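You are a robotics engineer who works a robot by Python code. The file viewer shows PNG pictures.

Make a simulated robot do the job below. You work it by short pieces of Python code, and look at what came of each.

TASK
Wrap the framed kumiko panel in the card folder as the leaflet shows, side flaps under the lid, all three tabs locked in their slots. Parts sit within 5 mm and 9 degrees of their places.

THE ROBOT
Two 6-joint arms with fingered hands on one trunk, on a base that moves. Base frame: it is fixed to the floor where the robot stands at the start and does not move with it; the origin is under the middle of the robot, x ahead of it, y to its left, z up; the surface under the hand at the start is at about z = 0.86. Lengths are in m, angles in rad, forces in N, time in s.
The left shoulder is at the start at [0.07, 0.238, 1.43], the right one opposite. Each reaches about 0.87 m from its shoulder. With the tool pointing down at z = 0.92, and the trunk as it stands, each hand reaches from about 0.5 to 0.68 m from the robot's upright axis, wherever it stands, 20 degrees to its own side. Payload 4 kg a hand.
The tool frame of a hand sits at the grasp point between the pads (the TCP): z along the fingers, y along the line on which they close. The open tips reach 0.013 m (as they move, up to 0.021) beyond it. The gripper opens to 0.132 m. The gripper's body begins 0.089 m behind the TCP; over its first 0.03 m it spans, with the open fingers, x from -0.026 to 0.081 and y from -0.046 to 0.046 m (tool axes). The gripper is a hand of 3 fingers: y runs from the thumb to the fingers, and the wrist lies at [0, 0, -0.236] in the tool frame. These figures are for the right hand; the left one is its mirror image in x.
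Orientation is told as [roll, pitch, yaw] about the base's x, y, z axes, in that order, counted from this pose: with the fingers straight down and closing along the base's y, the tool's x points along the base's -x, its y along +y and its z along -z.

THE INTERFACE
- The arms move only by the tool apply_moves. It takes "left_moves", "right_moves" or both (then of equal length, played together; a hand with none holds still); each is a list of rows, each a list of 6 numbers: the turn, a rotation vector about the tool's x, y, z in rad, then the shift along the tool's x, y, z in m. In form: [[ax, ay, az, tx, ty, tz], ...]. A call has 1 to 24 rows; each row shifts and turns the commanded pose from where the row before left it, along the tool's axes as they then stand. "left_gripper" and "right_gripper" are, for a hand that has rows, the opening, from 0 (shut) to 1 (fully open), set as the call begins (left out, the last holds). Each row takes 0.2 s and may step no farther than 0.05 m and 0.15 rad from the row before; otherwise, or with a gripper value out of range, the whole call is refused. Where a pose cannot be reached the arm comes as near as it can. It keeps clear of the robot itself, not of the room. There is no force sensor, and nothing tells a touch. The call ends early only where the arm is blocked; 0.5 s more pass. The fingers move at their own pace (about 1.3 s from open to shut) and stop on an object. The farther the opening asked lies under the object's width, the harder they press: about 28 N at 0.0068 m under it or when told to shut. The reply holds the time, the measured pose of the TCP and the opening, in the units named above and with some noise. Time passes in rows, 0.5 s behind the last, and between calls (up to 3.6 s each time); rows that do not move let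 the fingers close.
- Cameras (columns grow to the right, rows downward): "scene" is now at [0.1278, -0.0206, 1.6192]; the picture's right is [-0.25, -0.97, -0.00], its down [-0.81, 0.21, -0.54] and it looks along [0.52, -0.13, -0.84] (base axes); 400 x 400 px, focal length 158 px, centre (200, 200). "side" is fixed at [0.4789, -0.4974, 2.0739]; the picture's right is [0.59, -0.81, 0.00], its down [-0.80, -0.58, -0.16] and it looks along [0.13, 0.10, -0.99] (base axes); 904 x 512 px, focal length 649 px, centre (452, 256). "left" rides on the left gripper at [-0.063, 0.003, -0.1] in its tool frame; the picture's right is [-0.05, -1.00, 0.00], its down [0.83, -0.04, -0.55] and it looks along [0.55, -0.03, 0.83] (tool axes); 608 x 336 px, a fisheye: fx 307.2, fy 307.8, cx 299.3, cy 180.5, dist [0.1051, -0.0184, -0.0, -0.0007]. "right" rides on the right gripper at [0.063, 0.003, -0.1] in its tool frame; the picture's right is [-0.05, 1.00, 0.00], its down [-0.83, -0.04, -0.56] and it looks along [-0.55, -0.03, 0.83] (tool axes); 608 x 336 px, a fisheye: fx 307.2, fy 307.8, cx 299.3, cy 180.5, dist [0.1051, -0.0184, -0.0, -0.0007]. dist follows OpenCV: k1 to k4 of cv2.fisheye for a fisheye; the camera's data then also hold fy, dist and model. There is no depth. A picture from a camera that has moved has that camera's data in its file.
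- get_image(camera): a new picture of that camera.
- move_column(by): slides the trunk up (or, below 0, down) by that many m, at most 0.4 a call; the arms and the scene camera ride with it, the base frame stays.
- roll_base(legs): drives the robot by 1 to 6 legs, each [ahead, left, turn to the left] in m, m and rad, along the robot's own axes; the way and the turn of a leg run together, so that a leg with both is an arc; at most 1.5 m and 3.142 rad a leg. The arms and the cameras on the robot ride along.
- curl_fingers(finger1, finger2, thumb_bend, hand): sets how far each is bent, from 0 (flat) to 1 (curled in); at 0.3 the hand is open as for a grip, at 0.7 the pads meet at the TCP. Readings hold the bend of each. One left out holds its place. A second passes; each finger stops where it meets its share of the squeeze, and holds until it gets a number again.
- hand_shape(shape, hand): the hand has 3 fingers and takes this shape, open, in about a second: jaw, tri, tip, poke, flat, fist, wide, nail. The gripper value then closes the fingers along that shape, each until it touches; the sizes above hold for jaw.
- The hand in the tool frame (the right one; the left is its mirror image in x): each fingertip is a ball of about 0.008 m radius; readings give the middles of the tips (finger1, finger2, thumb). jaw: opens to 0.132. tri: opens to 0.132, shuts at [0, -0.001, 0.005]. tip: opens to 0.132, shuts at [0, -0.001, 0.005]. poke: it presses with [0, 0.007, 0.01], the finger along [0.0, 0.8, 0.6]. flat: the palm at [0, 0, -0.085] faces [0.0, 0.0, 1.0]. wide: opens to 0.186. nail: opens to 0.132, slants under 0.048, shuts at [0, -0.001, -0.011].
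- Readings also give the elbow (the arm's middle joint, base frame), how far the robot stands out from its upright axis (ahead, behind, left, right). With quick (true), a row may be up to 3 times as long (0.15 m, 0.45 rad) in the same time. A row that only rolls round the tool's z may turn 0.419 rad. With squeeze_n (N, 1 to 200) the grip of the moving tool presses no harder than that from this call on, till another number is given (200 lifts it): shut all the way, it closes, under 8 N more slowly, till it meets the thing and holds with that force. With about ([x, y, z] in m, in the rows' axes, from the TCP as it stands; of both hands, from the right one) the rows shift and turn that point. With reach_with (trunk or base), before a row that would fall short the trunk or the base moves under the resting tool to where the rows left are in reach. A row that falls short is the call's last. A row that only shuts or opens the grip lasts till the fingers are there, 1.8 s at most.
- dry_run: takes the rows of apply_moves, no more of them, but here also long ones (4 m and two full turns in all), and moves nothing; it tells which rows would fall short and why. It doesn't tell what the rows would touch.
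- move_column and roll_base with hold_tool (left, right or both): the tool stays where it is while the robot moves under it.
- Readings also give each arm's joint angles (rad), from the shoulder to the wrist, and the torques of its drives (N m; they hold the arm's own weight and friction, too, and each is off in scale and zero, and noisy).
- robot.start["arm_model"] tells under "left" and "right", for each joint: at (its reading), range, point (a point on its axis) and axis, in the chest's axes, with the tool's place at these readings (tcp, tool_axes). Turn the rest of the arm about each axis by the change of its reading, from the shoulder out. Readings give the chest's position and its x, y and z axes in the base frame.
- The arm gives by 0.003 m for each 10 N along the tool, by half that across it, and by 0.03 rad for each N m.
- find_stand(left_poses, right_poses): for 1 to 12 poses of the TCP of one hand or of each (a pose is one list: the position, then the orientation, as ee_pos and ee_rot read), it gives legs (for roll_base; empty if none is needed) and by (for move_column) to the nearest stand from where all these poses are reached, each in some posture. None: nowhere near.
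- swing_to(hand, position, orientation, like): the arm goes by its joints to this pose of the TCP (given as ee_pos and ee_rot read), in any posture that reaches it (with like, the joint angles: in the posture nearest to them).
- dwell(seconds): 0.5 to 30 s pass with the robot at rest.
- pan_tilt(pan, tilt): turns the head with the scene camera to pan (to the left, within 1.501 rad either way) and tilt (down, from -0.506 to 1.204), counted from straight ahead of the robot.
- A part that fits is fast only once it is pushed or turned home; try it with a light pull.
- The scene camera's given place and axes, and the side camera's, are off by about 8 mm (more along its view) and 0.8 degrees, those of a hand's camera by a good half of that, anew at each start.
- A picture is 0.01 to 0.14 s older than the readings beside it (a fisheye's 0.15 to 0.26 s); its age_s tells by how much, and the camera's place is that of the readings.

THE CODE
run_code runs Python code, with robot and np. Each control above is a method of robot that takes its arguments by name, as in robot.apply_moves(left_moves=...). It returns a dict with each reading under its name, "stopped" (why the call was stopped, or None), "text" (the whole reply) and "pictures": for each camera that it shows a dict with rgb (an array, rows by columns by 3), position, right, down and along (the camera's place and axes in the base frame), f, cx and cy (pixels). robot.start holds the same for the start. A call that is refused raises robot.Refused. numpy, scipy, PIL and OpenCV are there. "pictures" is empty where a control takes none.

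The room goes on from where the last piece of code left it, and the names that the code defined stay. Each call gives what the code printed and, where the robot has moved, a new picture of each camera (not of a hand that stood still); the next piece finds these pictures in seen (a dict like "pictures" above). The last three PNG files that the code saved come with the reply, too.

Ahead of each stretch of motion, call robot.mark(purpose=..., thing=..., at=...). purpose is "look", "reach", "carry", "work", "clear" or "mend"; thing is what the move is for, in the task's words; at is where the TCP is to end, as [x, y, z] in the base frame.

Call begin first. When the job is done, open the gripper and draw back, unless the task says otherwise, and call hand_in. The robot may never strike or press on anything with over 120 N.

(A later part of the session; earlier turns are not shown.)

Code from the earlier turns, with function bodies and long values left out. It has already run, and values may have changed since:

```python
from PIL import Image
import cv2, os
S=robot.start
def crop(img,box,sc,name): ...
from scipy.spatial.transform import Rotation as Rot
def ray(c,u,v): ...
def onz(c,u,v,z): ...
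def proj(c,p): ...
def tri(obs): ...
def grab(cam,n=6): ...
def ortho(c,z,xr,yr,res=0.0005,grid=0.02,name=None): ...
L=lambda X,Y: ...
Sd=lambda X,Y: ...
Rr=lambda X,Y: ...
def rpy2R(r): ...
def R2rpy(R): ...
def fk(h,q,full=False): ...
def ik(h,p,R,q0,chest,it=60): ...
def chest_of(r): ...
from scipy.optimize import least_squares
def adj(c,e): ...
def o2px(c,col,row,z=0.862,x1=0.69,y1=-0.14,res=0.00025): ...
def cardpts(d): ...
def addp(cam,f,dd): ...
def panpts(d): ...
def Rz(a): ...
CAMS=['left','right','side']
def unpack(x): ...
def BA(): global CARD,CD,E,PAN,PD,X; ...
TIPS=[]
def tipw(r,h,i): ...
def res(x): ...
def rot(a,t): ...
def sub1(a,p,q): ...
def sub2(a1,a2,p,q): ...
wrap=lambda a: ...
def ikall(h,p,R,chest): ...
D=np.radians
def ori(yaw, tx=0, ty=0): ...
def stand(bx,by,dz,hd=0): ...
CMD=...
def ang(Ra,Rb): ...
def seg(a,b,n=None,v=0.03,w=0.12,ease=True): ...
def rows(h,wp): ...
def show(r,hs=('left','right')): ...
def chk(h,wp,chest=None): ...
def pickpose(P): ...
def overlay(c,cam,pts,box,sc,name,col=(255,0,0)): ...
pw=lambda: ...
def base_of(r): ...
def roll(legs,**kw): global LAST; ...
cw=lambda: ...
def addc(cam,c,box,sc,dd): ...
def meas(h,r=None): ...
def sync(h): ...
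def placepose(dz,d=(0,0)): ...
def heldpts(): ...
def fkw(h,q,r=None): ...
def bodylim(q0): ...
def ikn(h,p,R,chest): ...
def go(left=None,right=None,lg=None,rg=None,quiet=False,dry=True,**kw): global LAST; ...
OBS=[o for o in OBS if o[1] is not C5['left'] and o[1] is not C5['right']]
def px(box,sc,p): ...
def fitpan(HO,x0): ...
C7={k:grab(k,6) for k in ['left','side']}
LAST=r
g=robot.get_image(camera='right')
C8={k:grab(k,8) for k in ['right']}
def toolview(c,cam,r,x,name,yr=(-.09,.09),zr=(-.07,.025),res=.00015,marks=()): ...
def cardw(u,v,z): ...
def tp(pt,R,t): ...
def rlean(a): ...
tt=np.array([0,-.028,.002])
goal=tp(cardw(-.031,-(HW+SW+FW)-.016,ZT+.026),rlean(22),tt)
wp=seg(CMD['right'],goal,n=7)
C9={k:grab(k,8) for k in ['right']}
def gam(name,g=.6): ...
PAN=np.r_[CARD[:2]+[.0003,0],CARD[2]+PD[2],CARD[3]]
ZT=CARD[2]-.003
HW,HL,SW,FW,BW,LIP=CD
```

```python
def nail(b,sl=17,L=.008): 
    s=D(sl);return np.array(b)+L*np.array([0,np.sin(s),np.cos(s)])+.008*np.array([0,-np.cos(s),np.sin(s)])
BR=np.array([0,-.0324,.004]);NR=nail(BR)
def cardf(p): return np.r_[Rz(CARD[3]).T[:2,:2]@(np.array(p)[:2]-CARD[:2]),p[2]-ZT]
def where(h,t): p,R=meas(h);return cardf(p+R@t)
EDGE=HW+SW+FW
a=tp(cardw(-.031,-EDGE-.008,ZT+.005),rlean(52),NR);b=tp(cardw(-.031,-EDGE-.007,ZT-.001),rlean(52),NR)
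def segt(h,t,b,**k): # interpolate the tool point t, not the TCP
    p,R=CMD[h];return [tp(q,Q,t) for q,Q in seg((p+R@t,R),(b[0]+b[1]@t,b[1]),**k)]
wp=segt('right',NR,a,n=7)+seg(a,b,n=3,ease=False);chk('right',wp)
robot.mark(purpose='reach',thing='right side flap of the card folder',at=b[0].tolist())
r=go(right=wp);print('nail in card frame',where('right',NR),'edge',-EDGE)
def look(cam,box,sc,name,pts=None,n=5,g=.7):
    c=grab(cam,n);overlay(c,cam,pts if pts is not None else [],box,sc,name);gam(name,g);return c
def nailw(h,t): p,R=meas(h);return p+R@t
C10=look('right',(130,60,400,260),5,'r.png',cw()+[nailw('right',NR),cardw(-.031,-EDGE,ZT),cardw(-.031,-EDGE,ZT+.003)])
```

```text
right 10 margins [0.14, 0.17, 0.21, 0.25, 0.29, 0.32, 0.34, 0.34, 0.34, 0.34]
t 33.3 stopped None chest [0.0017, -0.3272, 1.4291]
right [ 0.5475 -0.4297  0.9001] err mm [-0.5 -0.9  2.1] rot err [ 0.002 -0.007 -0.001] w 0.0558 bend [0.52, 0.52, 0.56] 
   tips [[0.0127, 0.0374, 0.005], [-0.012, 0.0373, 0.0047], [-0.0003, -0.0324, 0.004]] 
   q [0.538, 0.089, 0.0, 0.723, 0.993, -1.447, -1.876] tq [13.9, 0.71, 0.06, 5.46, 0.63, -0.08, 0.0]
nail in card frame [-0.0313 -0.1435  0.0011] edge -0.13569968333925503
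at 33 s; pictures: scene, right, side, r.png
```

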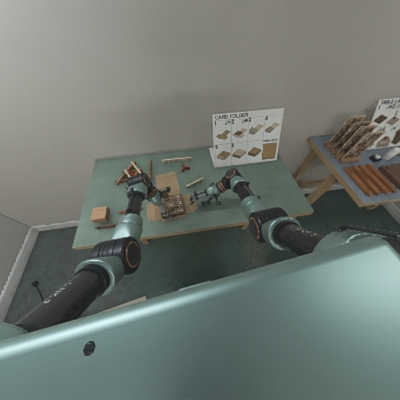

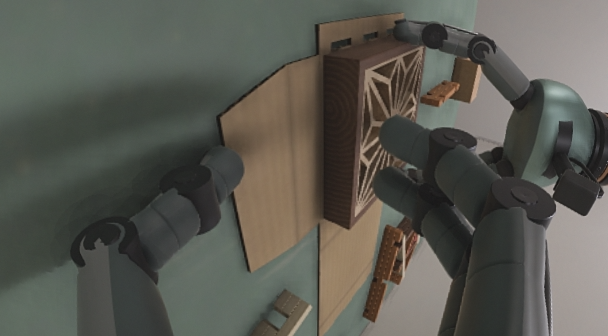

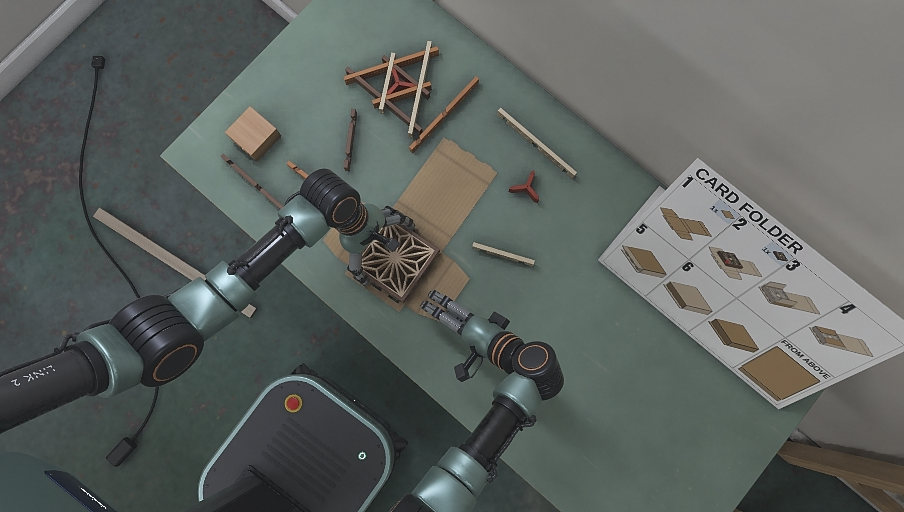

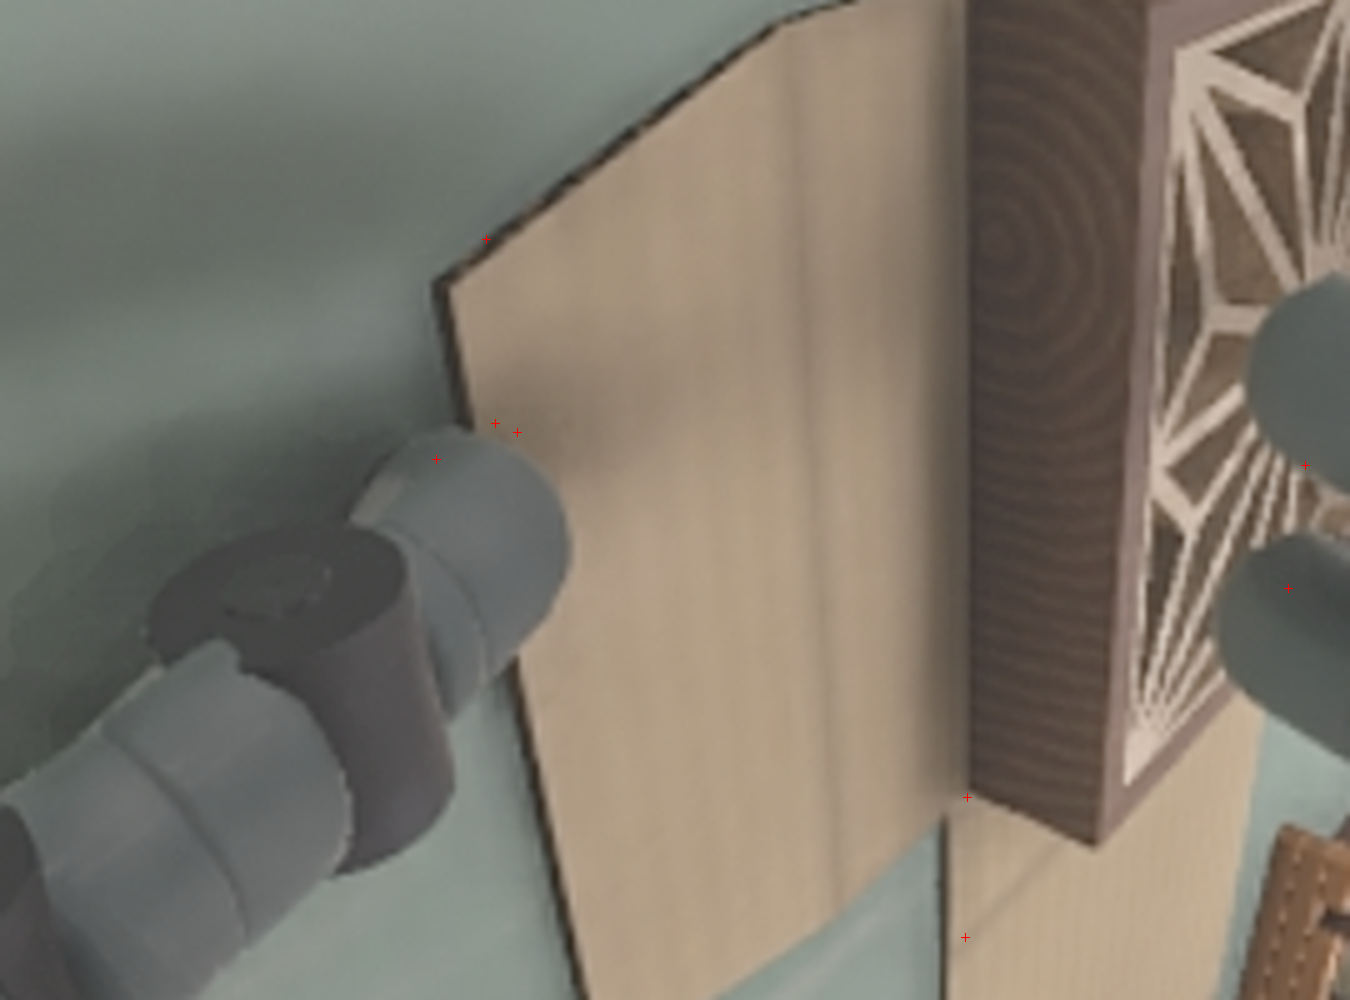

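```python
C10=look('right',(190,0,460,336),3.8,'r.png',cw()+pw()+[tipw(LAST,'right',i) for i in range(3)],n=8)
print(C10['position'],C10['age_s'],meas('right')[0]+meas('right')[1]@np.array([.063,.003,-.1]))
print(C9['right']['position'],C9['right']['age_s'])
p,R=meas('right');print(R.T@(C10['position']-p),R.T@C10['right'],R.T@C10['down'],R.T@C10['along'])
c=look('side',(315,185,480,330),8,'s.png',cw()+pw())
```

```text
[ 0.486  -0.509   0.9618] 0.196 [ 0.4856 -0.508   0.9635]
[ 0.4842 -0.4628  0.9928] 0.207
[ 0.0626  0.0011 -0.0998] [-0.0518  0.9986  0.0008] [-0.8313 -0.0428 -0.5542] [-0.5534 -0.0294  0.8324]
at 33 s; pictures: r.png, s.png
```

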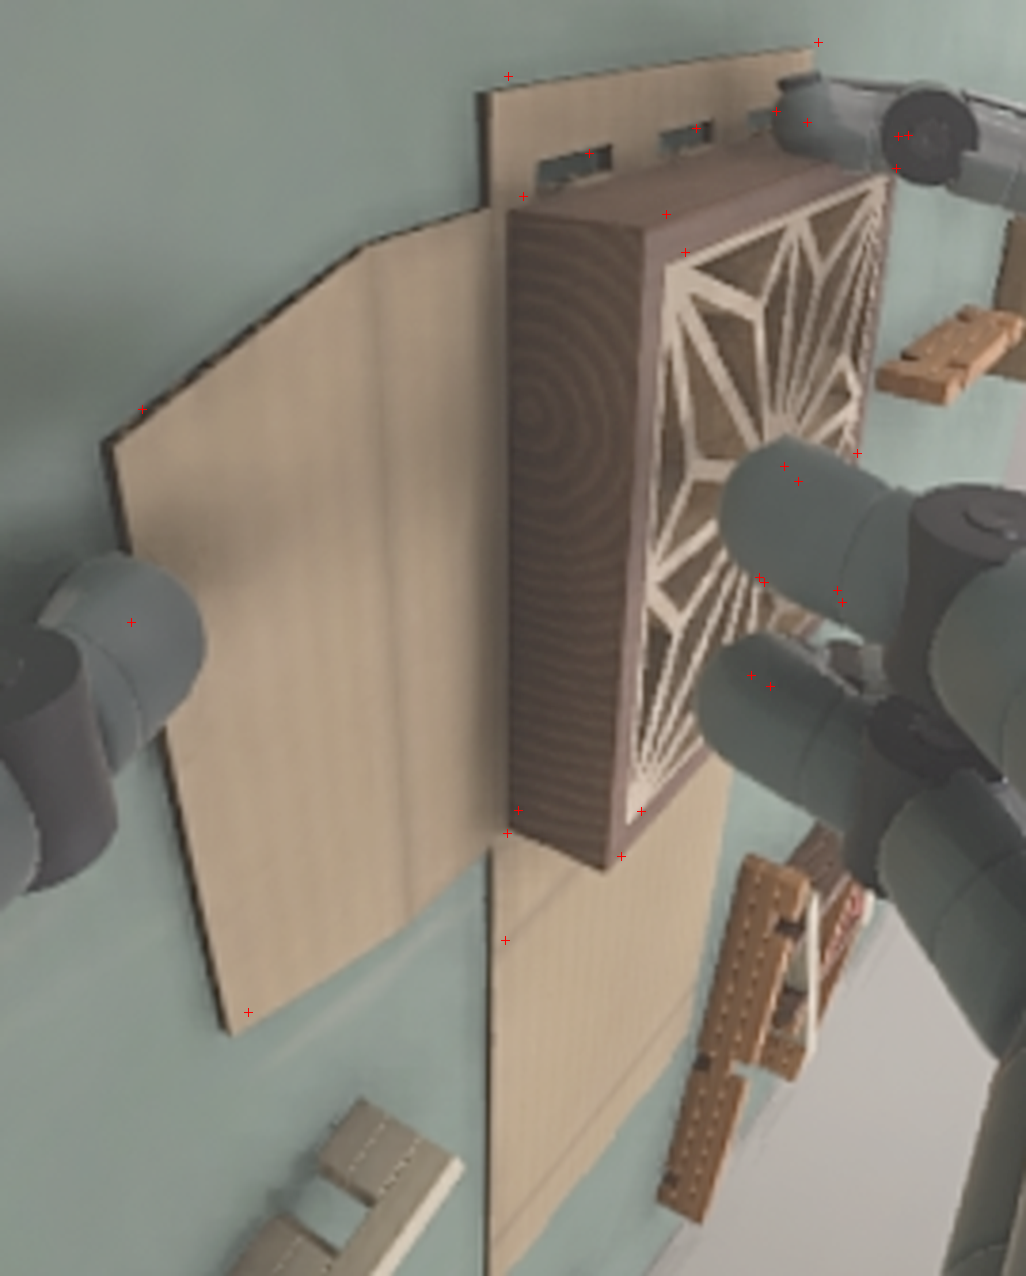

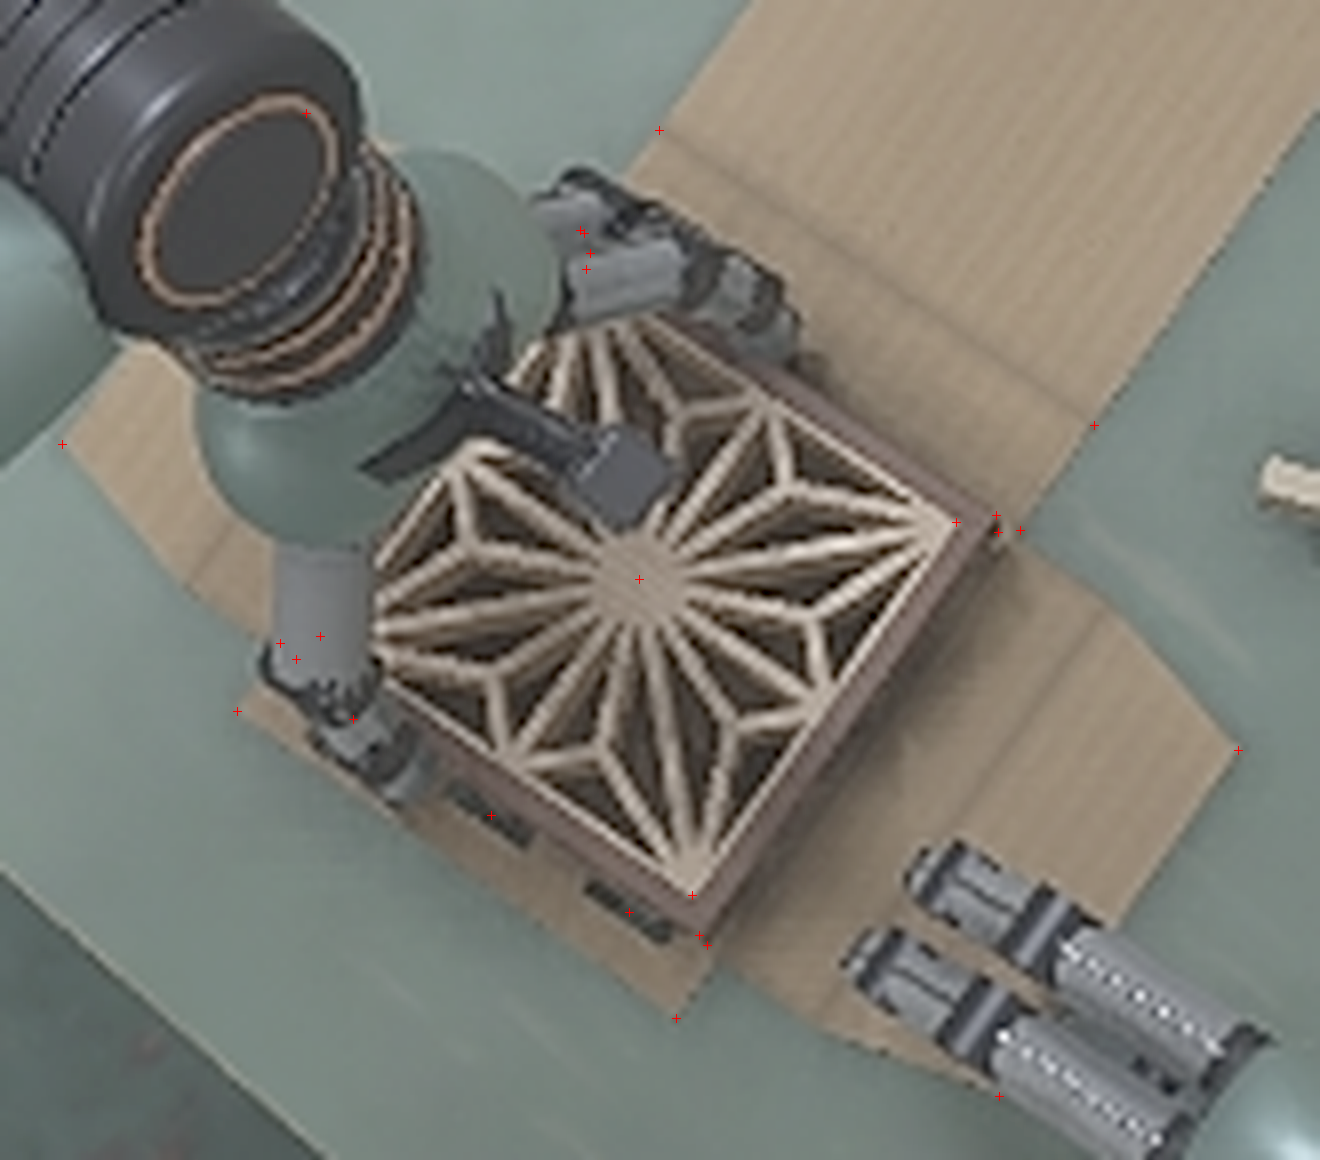

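```python
for i in range(4):
    c=robot.get_image(camera='right')['pictures']['right'];print(c['position'],c['along'],c['age_s'])
c=seen['right'];print('seen',c['position'],c['along'],c['age_s'])
c=LAST['pictures'];print(c.keys())
for h in ('left','right'):
    c=S['pictures'][h];p,R=meas(h,S);print(h,R.T@(c['position']-p),R.T@c['right'],R.T@c['down'],R.T@c['along'])
p,R=np.array([0.5473,-0.4266,0.9009]),Rot.from_rotvec([0.003,-0.006,-0.001]).as_matrix()@goal[1]
c=C9['right'];print(R.T@(c['position']-p),R.T@c['right'],R.T@c['down'],R.T@c['along'])
print(fkw('right',LAST['right_joint angles'])[0]-meas('right')[0])
```

```text
[ 0.486  -0.509   0.9618] [ 0.5442  0.6496 -0.5308] 0.196
[ 0.486  -0.509   0.9618] [ 0.5442  0.6496 -0.5308] 0.196
[ 0.486  -0.509   0.9618] [ 0.5442  0.6496 -0.5308] 0.196
[ 0.486  -0.509   0.9618] [ 0.5442  0.6496 -0.5308] 0.196
seen [ 0.486  -0.509   0.9618] [ 0.5442  0.6496 -0.5308] 0.196
dict_keys([])
left [-0.0627  0.0043 -0.0982] [-0.0514 -0.9987  0.0005] [ 0.8303 -0.0431 -0.5557] [ 0.555  -0.0281  0.8314]
right [ 0.0634  0.0014 -0.0995] [-0.0524  0.9986  0.0001] [-0.8307 -0.0435 -0.555 ] [-0.5542 -0.0291  0.8319]
[ 0.0632  0.0024 -0.0987] [-0.0513  0.9986 -0.0006] [-0.8319 -0.043  -0.5533] [-0.5525 -0.0278  0.833 ]
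[-0.0021  0.0013  0.0015]
at 33 s; pictures: none, as the robot has not moved
```

```python
addc('right',C10,(190,0),3.8,dict(RN=(116,446),RF=(232,1034),lipR=(491,92),s3=(576,167),s2=(687,137),lipL=(810,49),bR=(493,845)))
PO=[('right',C10,k,px((190,0),3.8,p)) for k,p in dict(bNR=(508,211),oNR=(645,229),iNR=(666,266),iFR=(628,826),oFR=(607,873),bFR=(510,826)).items()]
PO+=[('right',C9['right'],k,px((100,0),3.2,p)) for k,p in dict(bNR=(934,188),oNR=(1031,221),iNR=(1057,264),oFR=(936,798),iFR=(962,765),bFR=(875,735)).items()]
PO+=[('side',C7['side'],k,px((315,185),8,p)) for k,p in dict(C=(640,579),iFR=(957,523),iNR=(692,897),oNR=(700,938),oFR=(997,516)).items()]
TIPS.append(('right',C10,tipw(LAST,'right',2),px((190,0),3.8,(123,637))))
TIPS.append(('right',C10,tipw(LAST,'right',1),px((190,0),3.8,(763,701))))
def BA2():
    global E,CARD,CD,PD,PAN,VE,ZT,HW,HL,SW,FW,BW,LIP
    views=[]
    for o in OBS+PO:
        if o[0]!='side' and not any(o[1] is v for v in views): views.append(o[1])
    vi=lambda c:next((i for i,v in enumerate(views) if v is c),None)
    def f(x):
        E_,cp,cd,pp,pd=unpack(x);p2=x[35:40];V=x[40:].reshape(-1,6);CP=cardpts(cd);PP=panpts(pd);PP2=panpts([pd[0],pd[1],p2[3]]);r=[];cache={}
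        def cam_(cam,c):
            if id(c) not in cache:
                i=vi(c);cache[id(c)]=adj(c,E_[cam]+(V[i] if i is not None else 0))
            return cache[id(c)]
        for cam,c,kind,k,uv in OBS:
            p=cp[:3]+Rz(cp[3])@np.r_[CP[k],0] if kind=='card' else pp[:3]+Rz(pp[3])@np.array(PP[k])
            r+=list((proj(cam_(cam,c),p)-uv)/.4)
        for cam,c,k,uv in PO: r+=list((proj(cam_(cam,c),np.r_[p2[:2],cp[2]+p2[3]]+Rz(p2[2])@np.array(PP2[k]))-uv)/.4)
        for cam,c,p,uv in TIPS: r+=list((proj(adj(c,E_[cam]),p)-uv)/2.5)
        for c in CAMS: r+=list(E_[c]/((1 if c=='side' else .55)*np.array([.005,.005,.008,.008,.008,.008])))
        r+=[(cp[2]-.863)/.003,(x[24]-.027)/.001,p2[4]]
        r+=list((V/np.array([.0008]*3+[.002]*3)).ravel())
        return np.array(r)
    o=least_squares(f,np.r_[X,CARD[:2],CARD[3],.024,0,np.zeros(6*len(views))],loss='soft_l1')
    E,CARD,CD,_,PD=unpack(o.x);p2=o.x[35:40];PD[2]=p2[3];PAN=np.r_[p2[:2],CARD[2]+p2[3],p2[2]];V=o.x[40:].reshape(-1,6);VE=lambda c:V[vi(c)]
    ZT=CARD[2]-.003;HW,HL,SW,FW,BW,LIP=CD
    print(E,'\ncard',CARD,CD,'\npanel',PAN,PD,'rms',np.sqrt(np.mean(o.fun**2)),'\n',np.round(V*1e3,1))
BA2();EDGE=HW+SW+FW
print('nail',where('right',NR),'edge',-EDGE)
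ca=adj(C10,E['right']+VE(C10))
for uv,rad in [((123,637),0)]:
    d=ray(ca,*px((190,0),3.8,uv));b=nailw('right',BR);t=(b-ca['position'])@d;print('thumb ball by camera',cardf(ca['position']+t*d),'by reading',cardf(b),t)
print('edge thickness',tri([(ca,*px((190,0),3.8,(102,441)))]+[(ca,*px((190,0),3.8,(102,441)))])[0] if 0 else [proj(ca,cardw(-HL+.014,-EDGE,CARD[2]-t))*3.8-np.array([190*3.8-1.9,-1.9]) for t in (0,.002,.003)])
```

```text
{'left': array([ 0.005 ,  0.0045, -0.009 ,  0.0005,  0.0036, -0.0062]), 'right': array([ 0.0002,  0.0009, -0.0008, -0.0072,  0.005 , -0.0051]), 'side': array([ 0.0037,  0.0011, -0.0022,  0.0039,  0.0009,  0.0059])} 
card [ 0.5769 -0.2984  0.863   0.0204] [0.0635 0.0632 0.027  0.0455 0.0311 0.0141] 
panel [ 0.5771 -0.2986  0.8863  0.0203] [0.0597 0.053  0.0232] rms 0.8017873019909659 
 [[ 0.5  0.2 -0.2 -0.3  0.9 -1.4]
 [-0.  -0.2  0.1 -0.2  0.4 -1.7]
 [-0.1 -0.   0.3  0.1 -0.1 -0.2]
 [-0.3  0.2  0.2  0.2 -0.3  1. ]
 [ 0.1 -0.4  0.   1.1  0.3 -0.4]
 [-1.3  1.7 -0.6 -1.5 -1.   0.1]
 [ 1.  -1.5  1.   0.1  0.8  1.1]]
nail [-0.0318 -0.1428  0.0017] edge -0.13605347739179166
thumb ball by camera [-0.0326 -0.1463  0.0123] by reading [-0.0319 -0.1474  0.012 ] 0.1257715917971813
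edge thickness [array([115.3202, 441.3266]), array([103.9505, 437.9465]), array([ 98.3554, 436.286 ])]
at 33 s; pictures: none, as the robot has not moved
```

```python
def step(h,ds):
    p,R=CMD[h];out=[]
    for d in ds: p=p+Rz(CARD[3])@np.array(d)*1e-3;out.append((p,R))
    return out
robot.mark(purpose='work',thing='right side flap of the card folder',at=tp(cardw(-.031,-EDGE+.002,ZT),rlean(52),NR)[0].tolist())
r=go(right=step('right',[(0,0,-2),(0,1,-1.5),(0,2,0),(0,2,0),(0,1.5,0),(0,0,0)]))
print('nail',where('right',NR),'cmd',cardf(CMD['right'][0]+CMD['right'][1]@NR))
C11=look('right',(150,70,350,290),5,'r.png',[tipw(LAST,'right',2)])
```

```text
t 34.7 stopped None chest [0.0008, -0.3273, 1.4287]
right [ 0.547  -0.4253  0.8965] err mm [-0.9 -3.   2. ] rot err [-0.004 -0.006 -0.003] w 0.0555 bend [0.52, 0.52, 0.56] 
   tips [[0.0127, 0.0374, 0.005], [-0.012, 0.0373, 0.0047], [-0.0003, -0.0324, 0.004]] 
   q [0.541, 0.079, 0.0, 0.71, 0.983, -1.435, -1.876] tq [12.36, -1.99, -0.19, 4.96, 0.47, 0.1, 0.01]
nail [-0.0323 -0.1386 -0.0018] cmd [-0.0315 -0.1355 -0.0039]
at 35 s; pictures: scene, right, side, r.png
```

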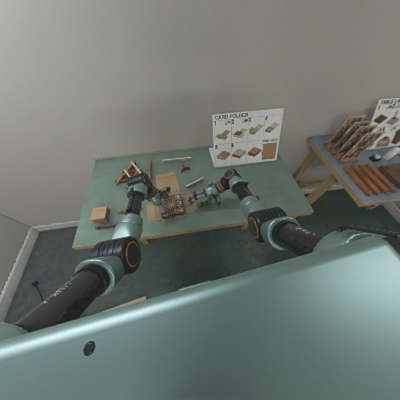

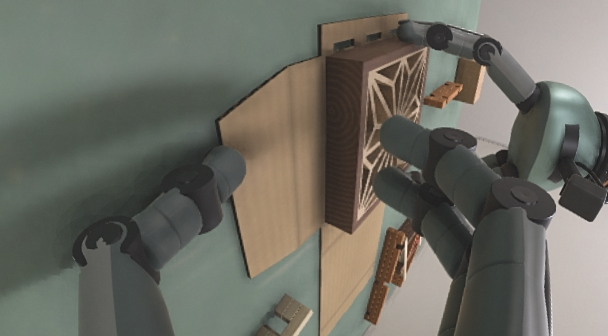

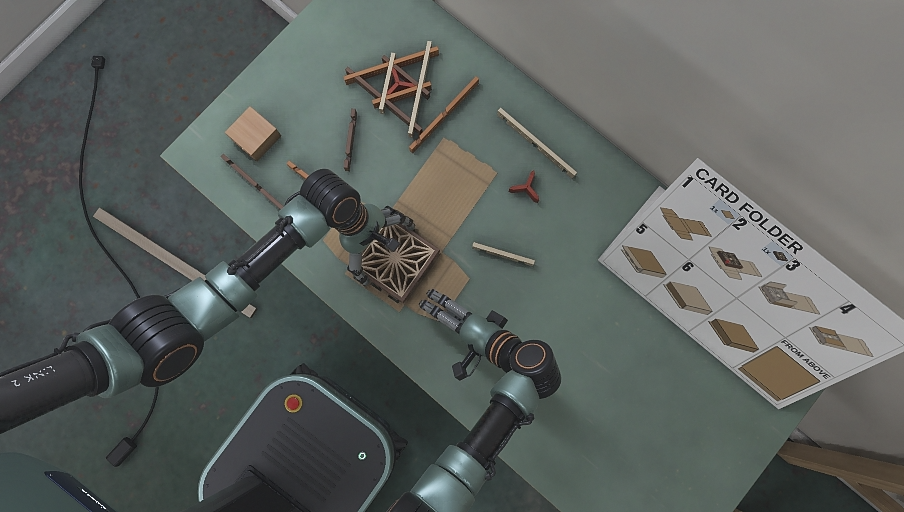

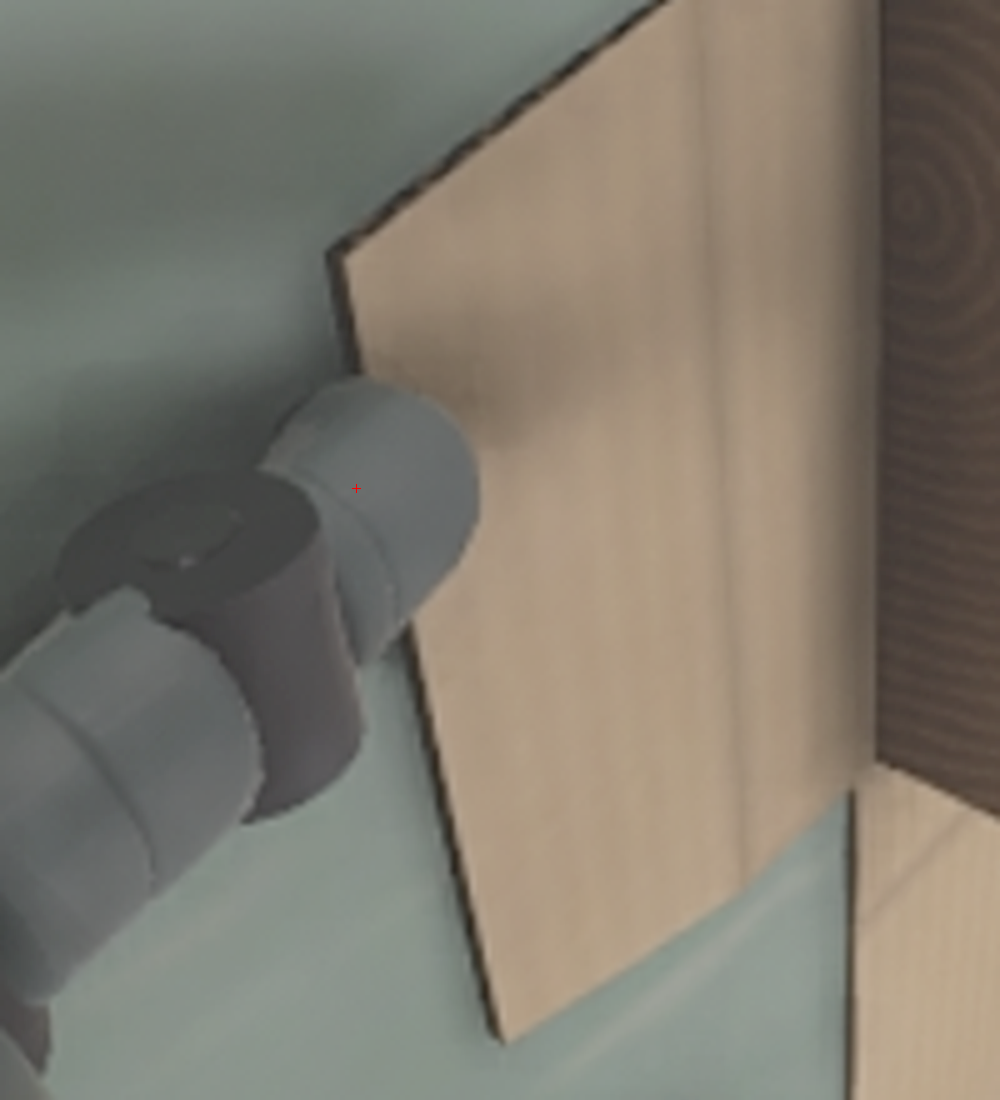

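```python
r=go(right=step('right',[(0,1.5,0),(0,1.5,0),(0,1.5,0),(0,0,0)]))
print('nail',where('right',NR),'cmd',cardf(CMD['right'][0]+CMD['right'][1]@NR))
C12=look('right',(150,70,350,290),5,'r.png',[tipw(LAST,'right',2)])
c=look('side',(315,185,480,330),8,'s.png',cw()+pw())
```

```text
t 36.0 stopped None chest [0.0007, -0.3275, 1.4287]
right [ 0.5471 -0.423   0.8959] err mm [-0.7 -5.2  1.4] rot err [-0.008 -0.007  0.   ] w 0.0556 bend [0.52, 0.52, 0.55] 
   tips [[0.0127, 0.0374, 0.005], [-0.012, 0.0373, 0.0047], [0.0, -0.032, 0.0027]] 
   q [0.539, 0.072, 0.0, 0.717, 0.972, -1.431, -1.871] tq [12.26, -2.59, 0.0, 4.27, 0.68, -0.12, -0.03]
nail [-0.0321 -0.1365 -0.0024] cmd [-0.0315 -0.131  -0.0039]
at 36 s; pictures: scene, right, side, r.png, s.png
```

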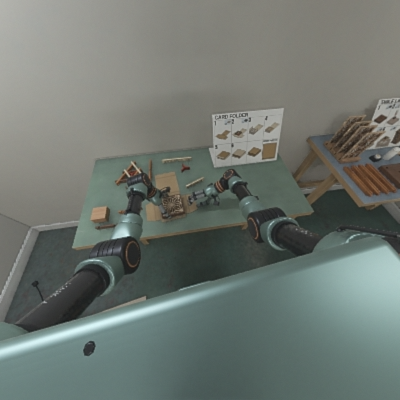

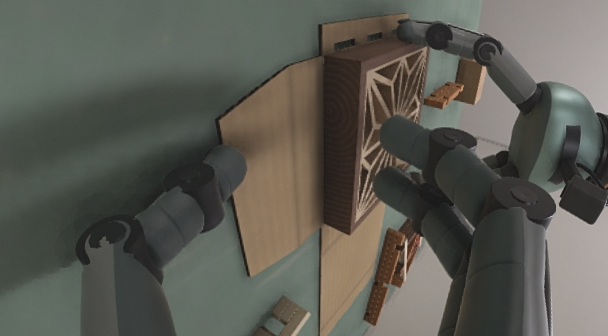

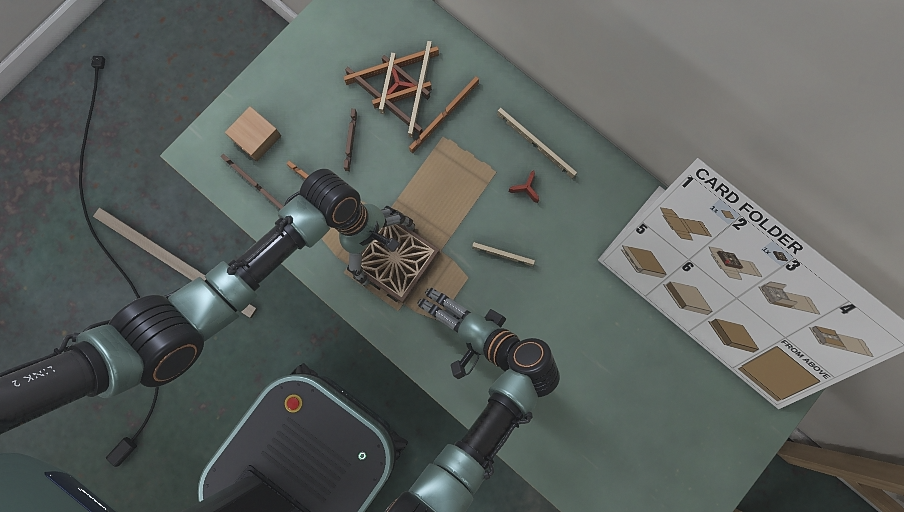

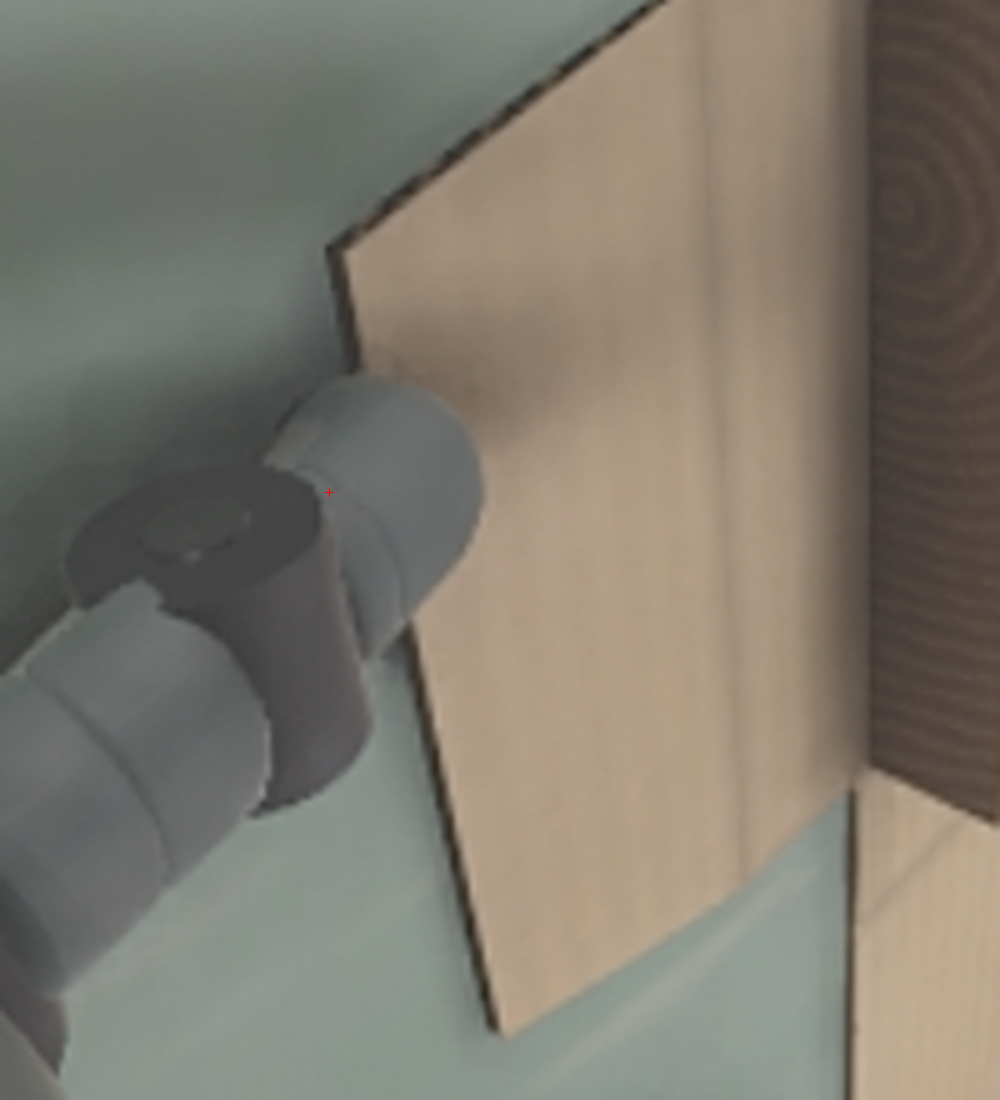

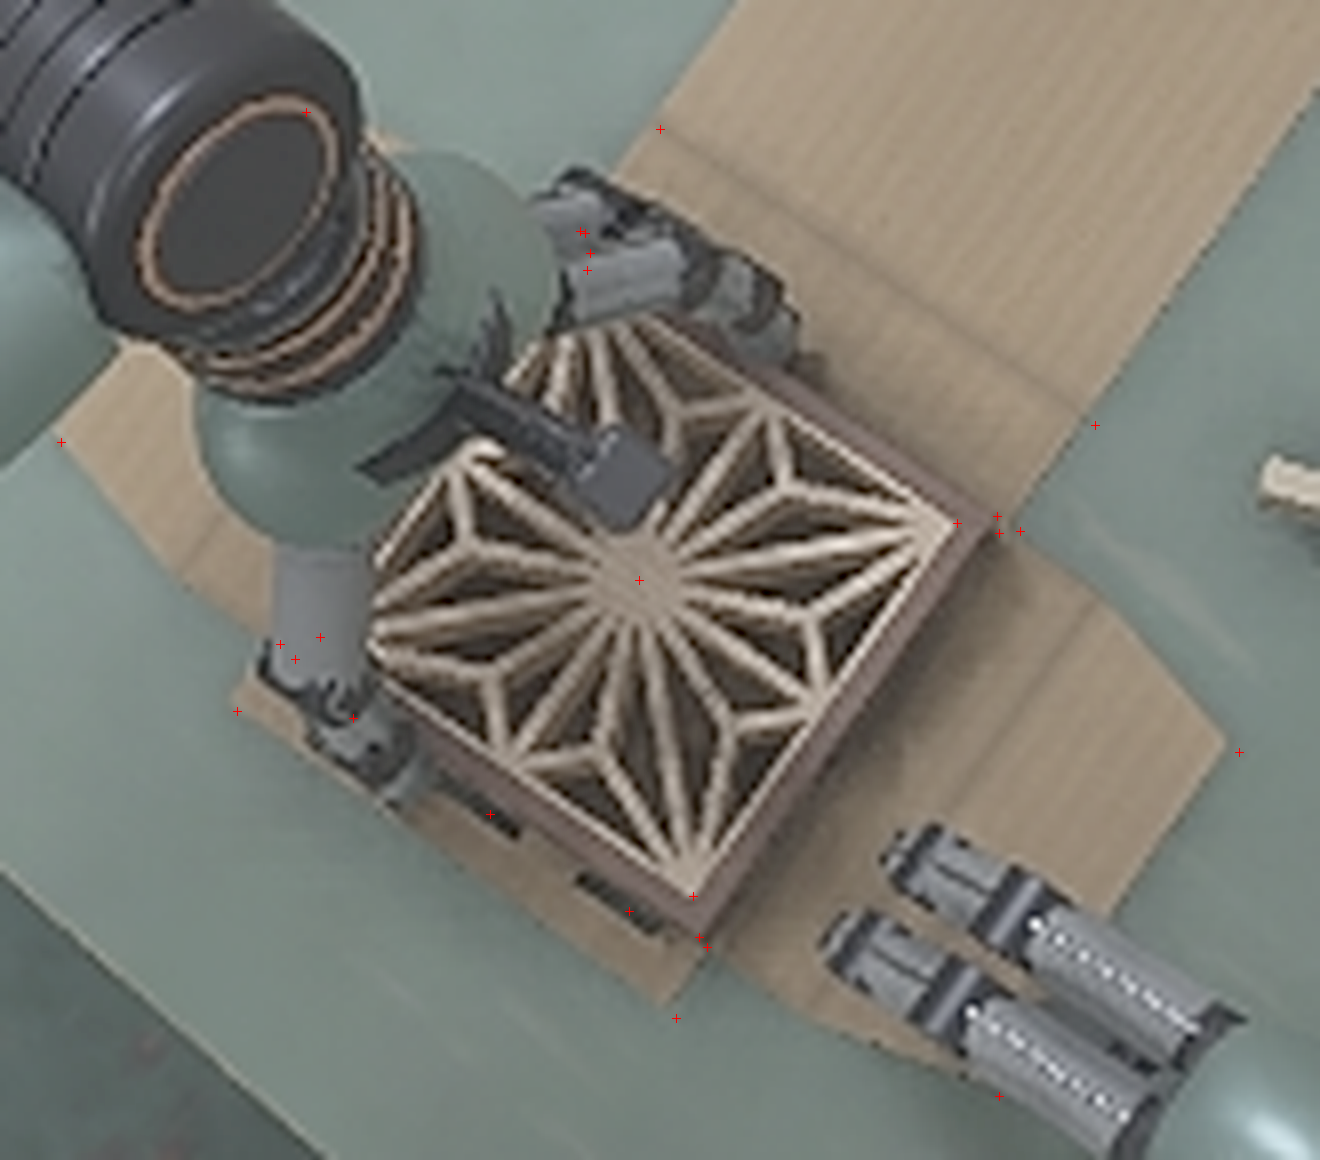

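```python
r=go(right=step('right',[(0,-1.5,2),(0,-1,2.5),(0,0,2.5),(0,0,3),(0,.3,3),(0,0,0)]))
print('nail',where('right',NR),'cmd',cardf(CMD['right'][0]+CMD['right'][1]@NR))
C13=look('right',(150,70,350,290),5,'r.png')
c=look('side',(315,185,480,330),8,'s.png',cw()+pw())
```

```text
t 37.7 stopped None chest [0.0008, -0.3271, 1.4296]
right [ 0.5469 -0.4214  0.9079] err mm [-0.9 -1.4  0.4] rot err [-0.    -0.008 -0.001] w 0.0568 bend [0.52, 0.52, 0.55] 
   tips [[0.0127, 0.0374, 0.005], [-0.012, 0.0373, 0.0047], [0.0001, -0.033, 0.0043]] 
   q [0.513, 0.077, 0.0, 0.794, 0.981, -1.463, -1.831] tq [13.79, 0.54, -0.23, 5.44, 0.63, -0.14, -0.02]
nail [-0.0322 -0.1345  0.0095] cmd [-0.0315 -0.1332  0.0091]
at 38 s; pictures: scene, right, side, r.png, s.png
```

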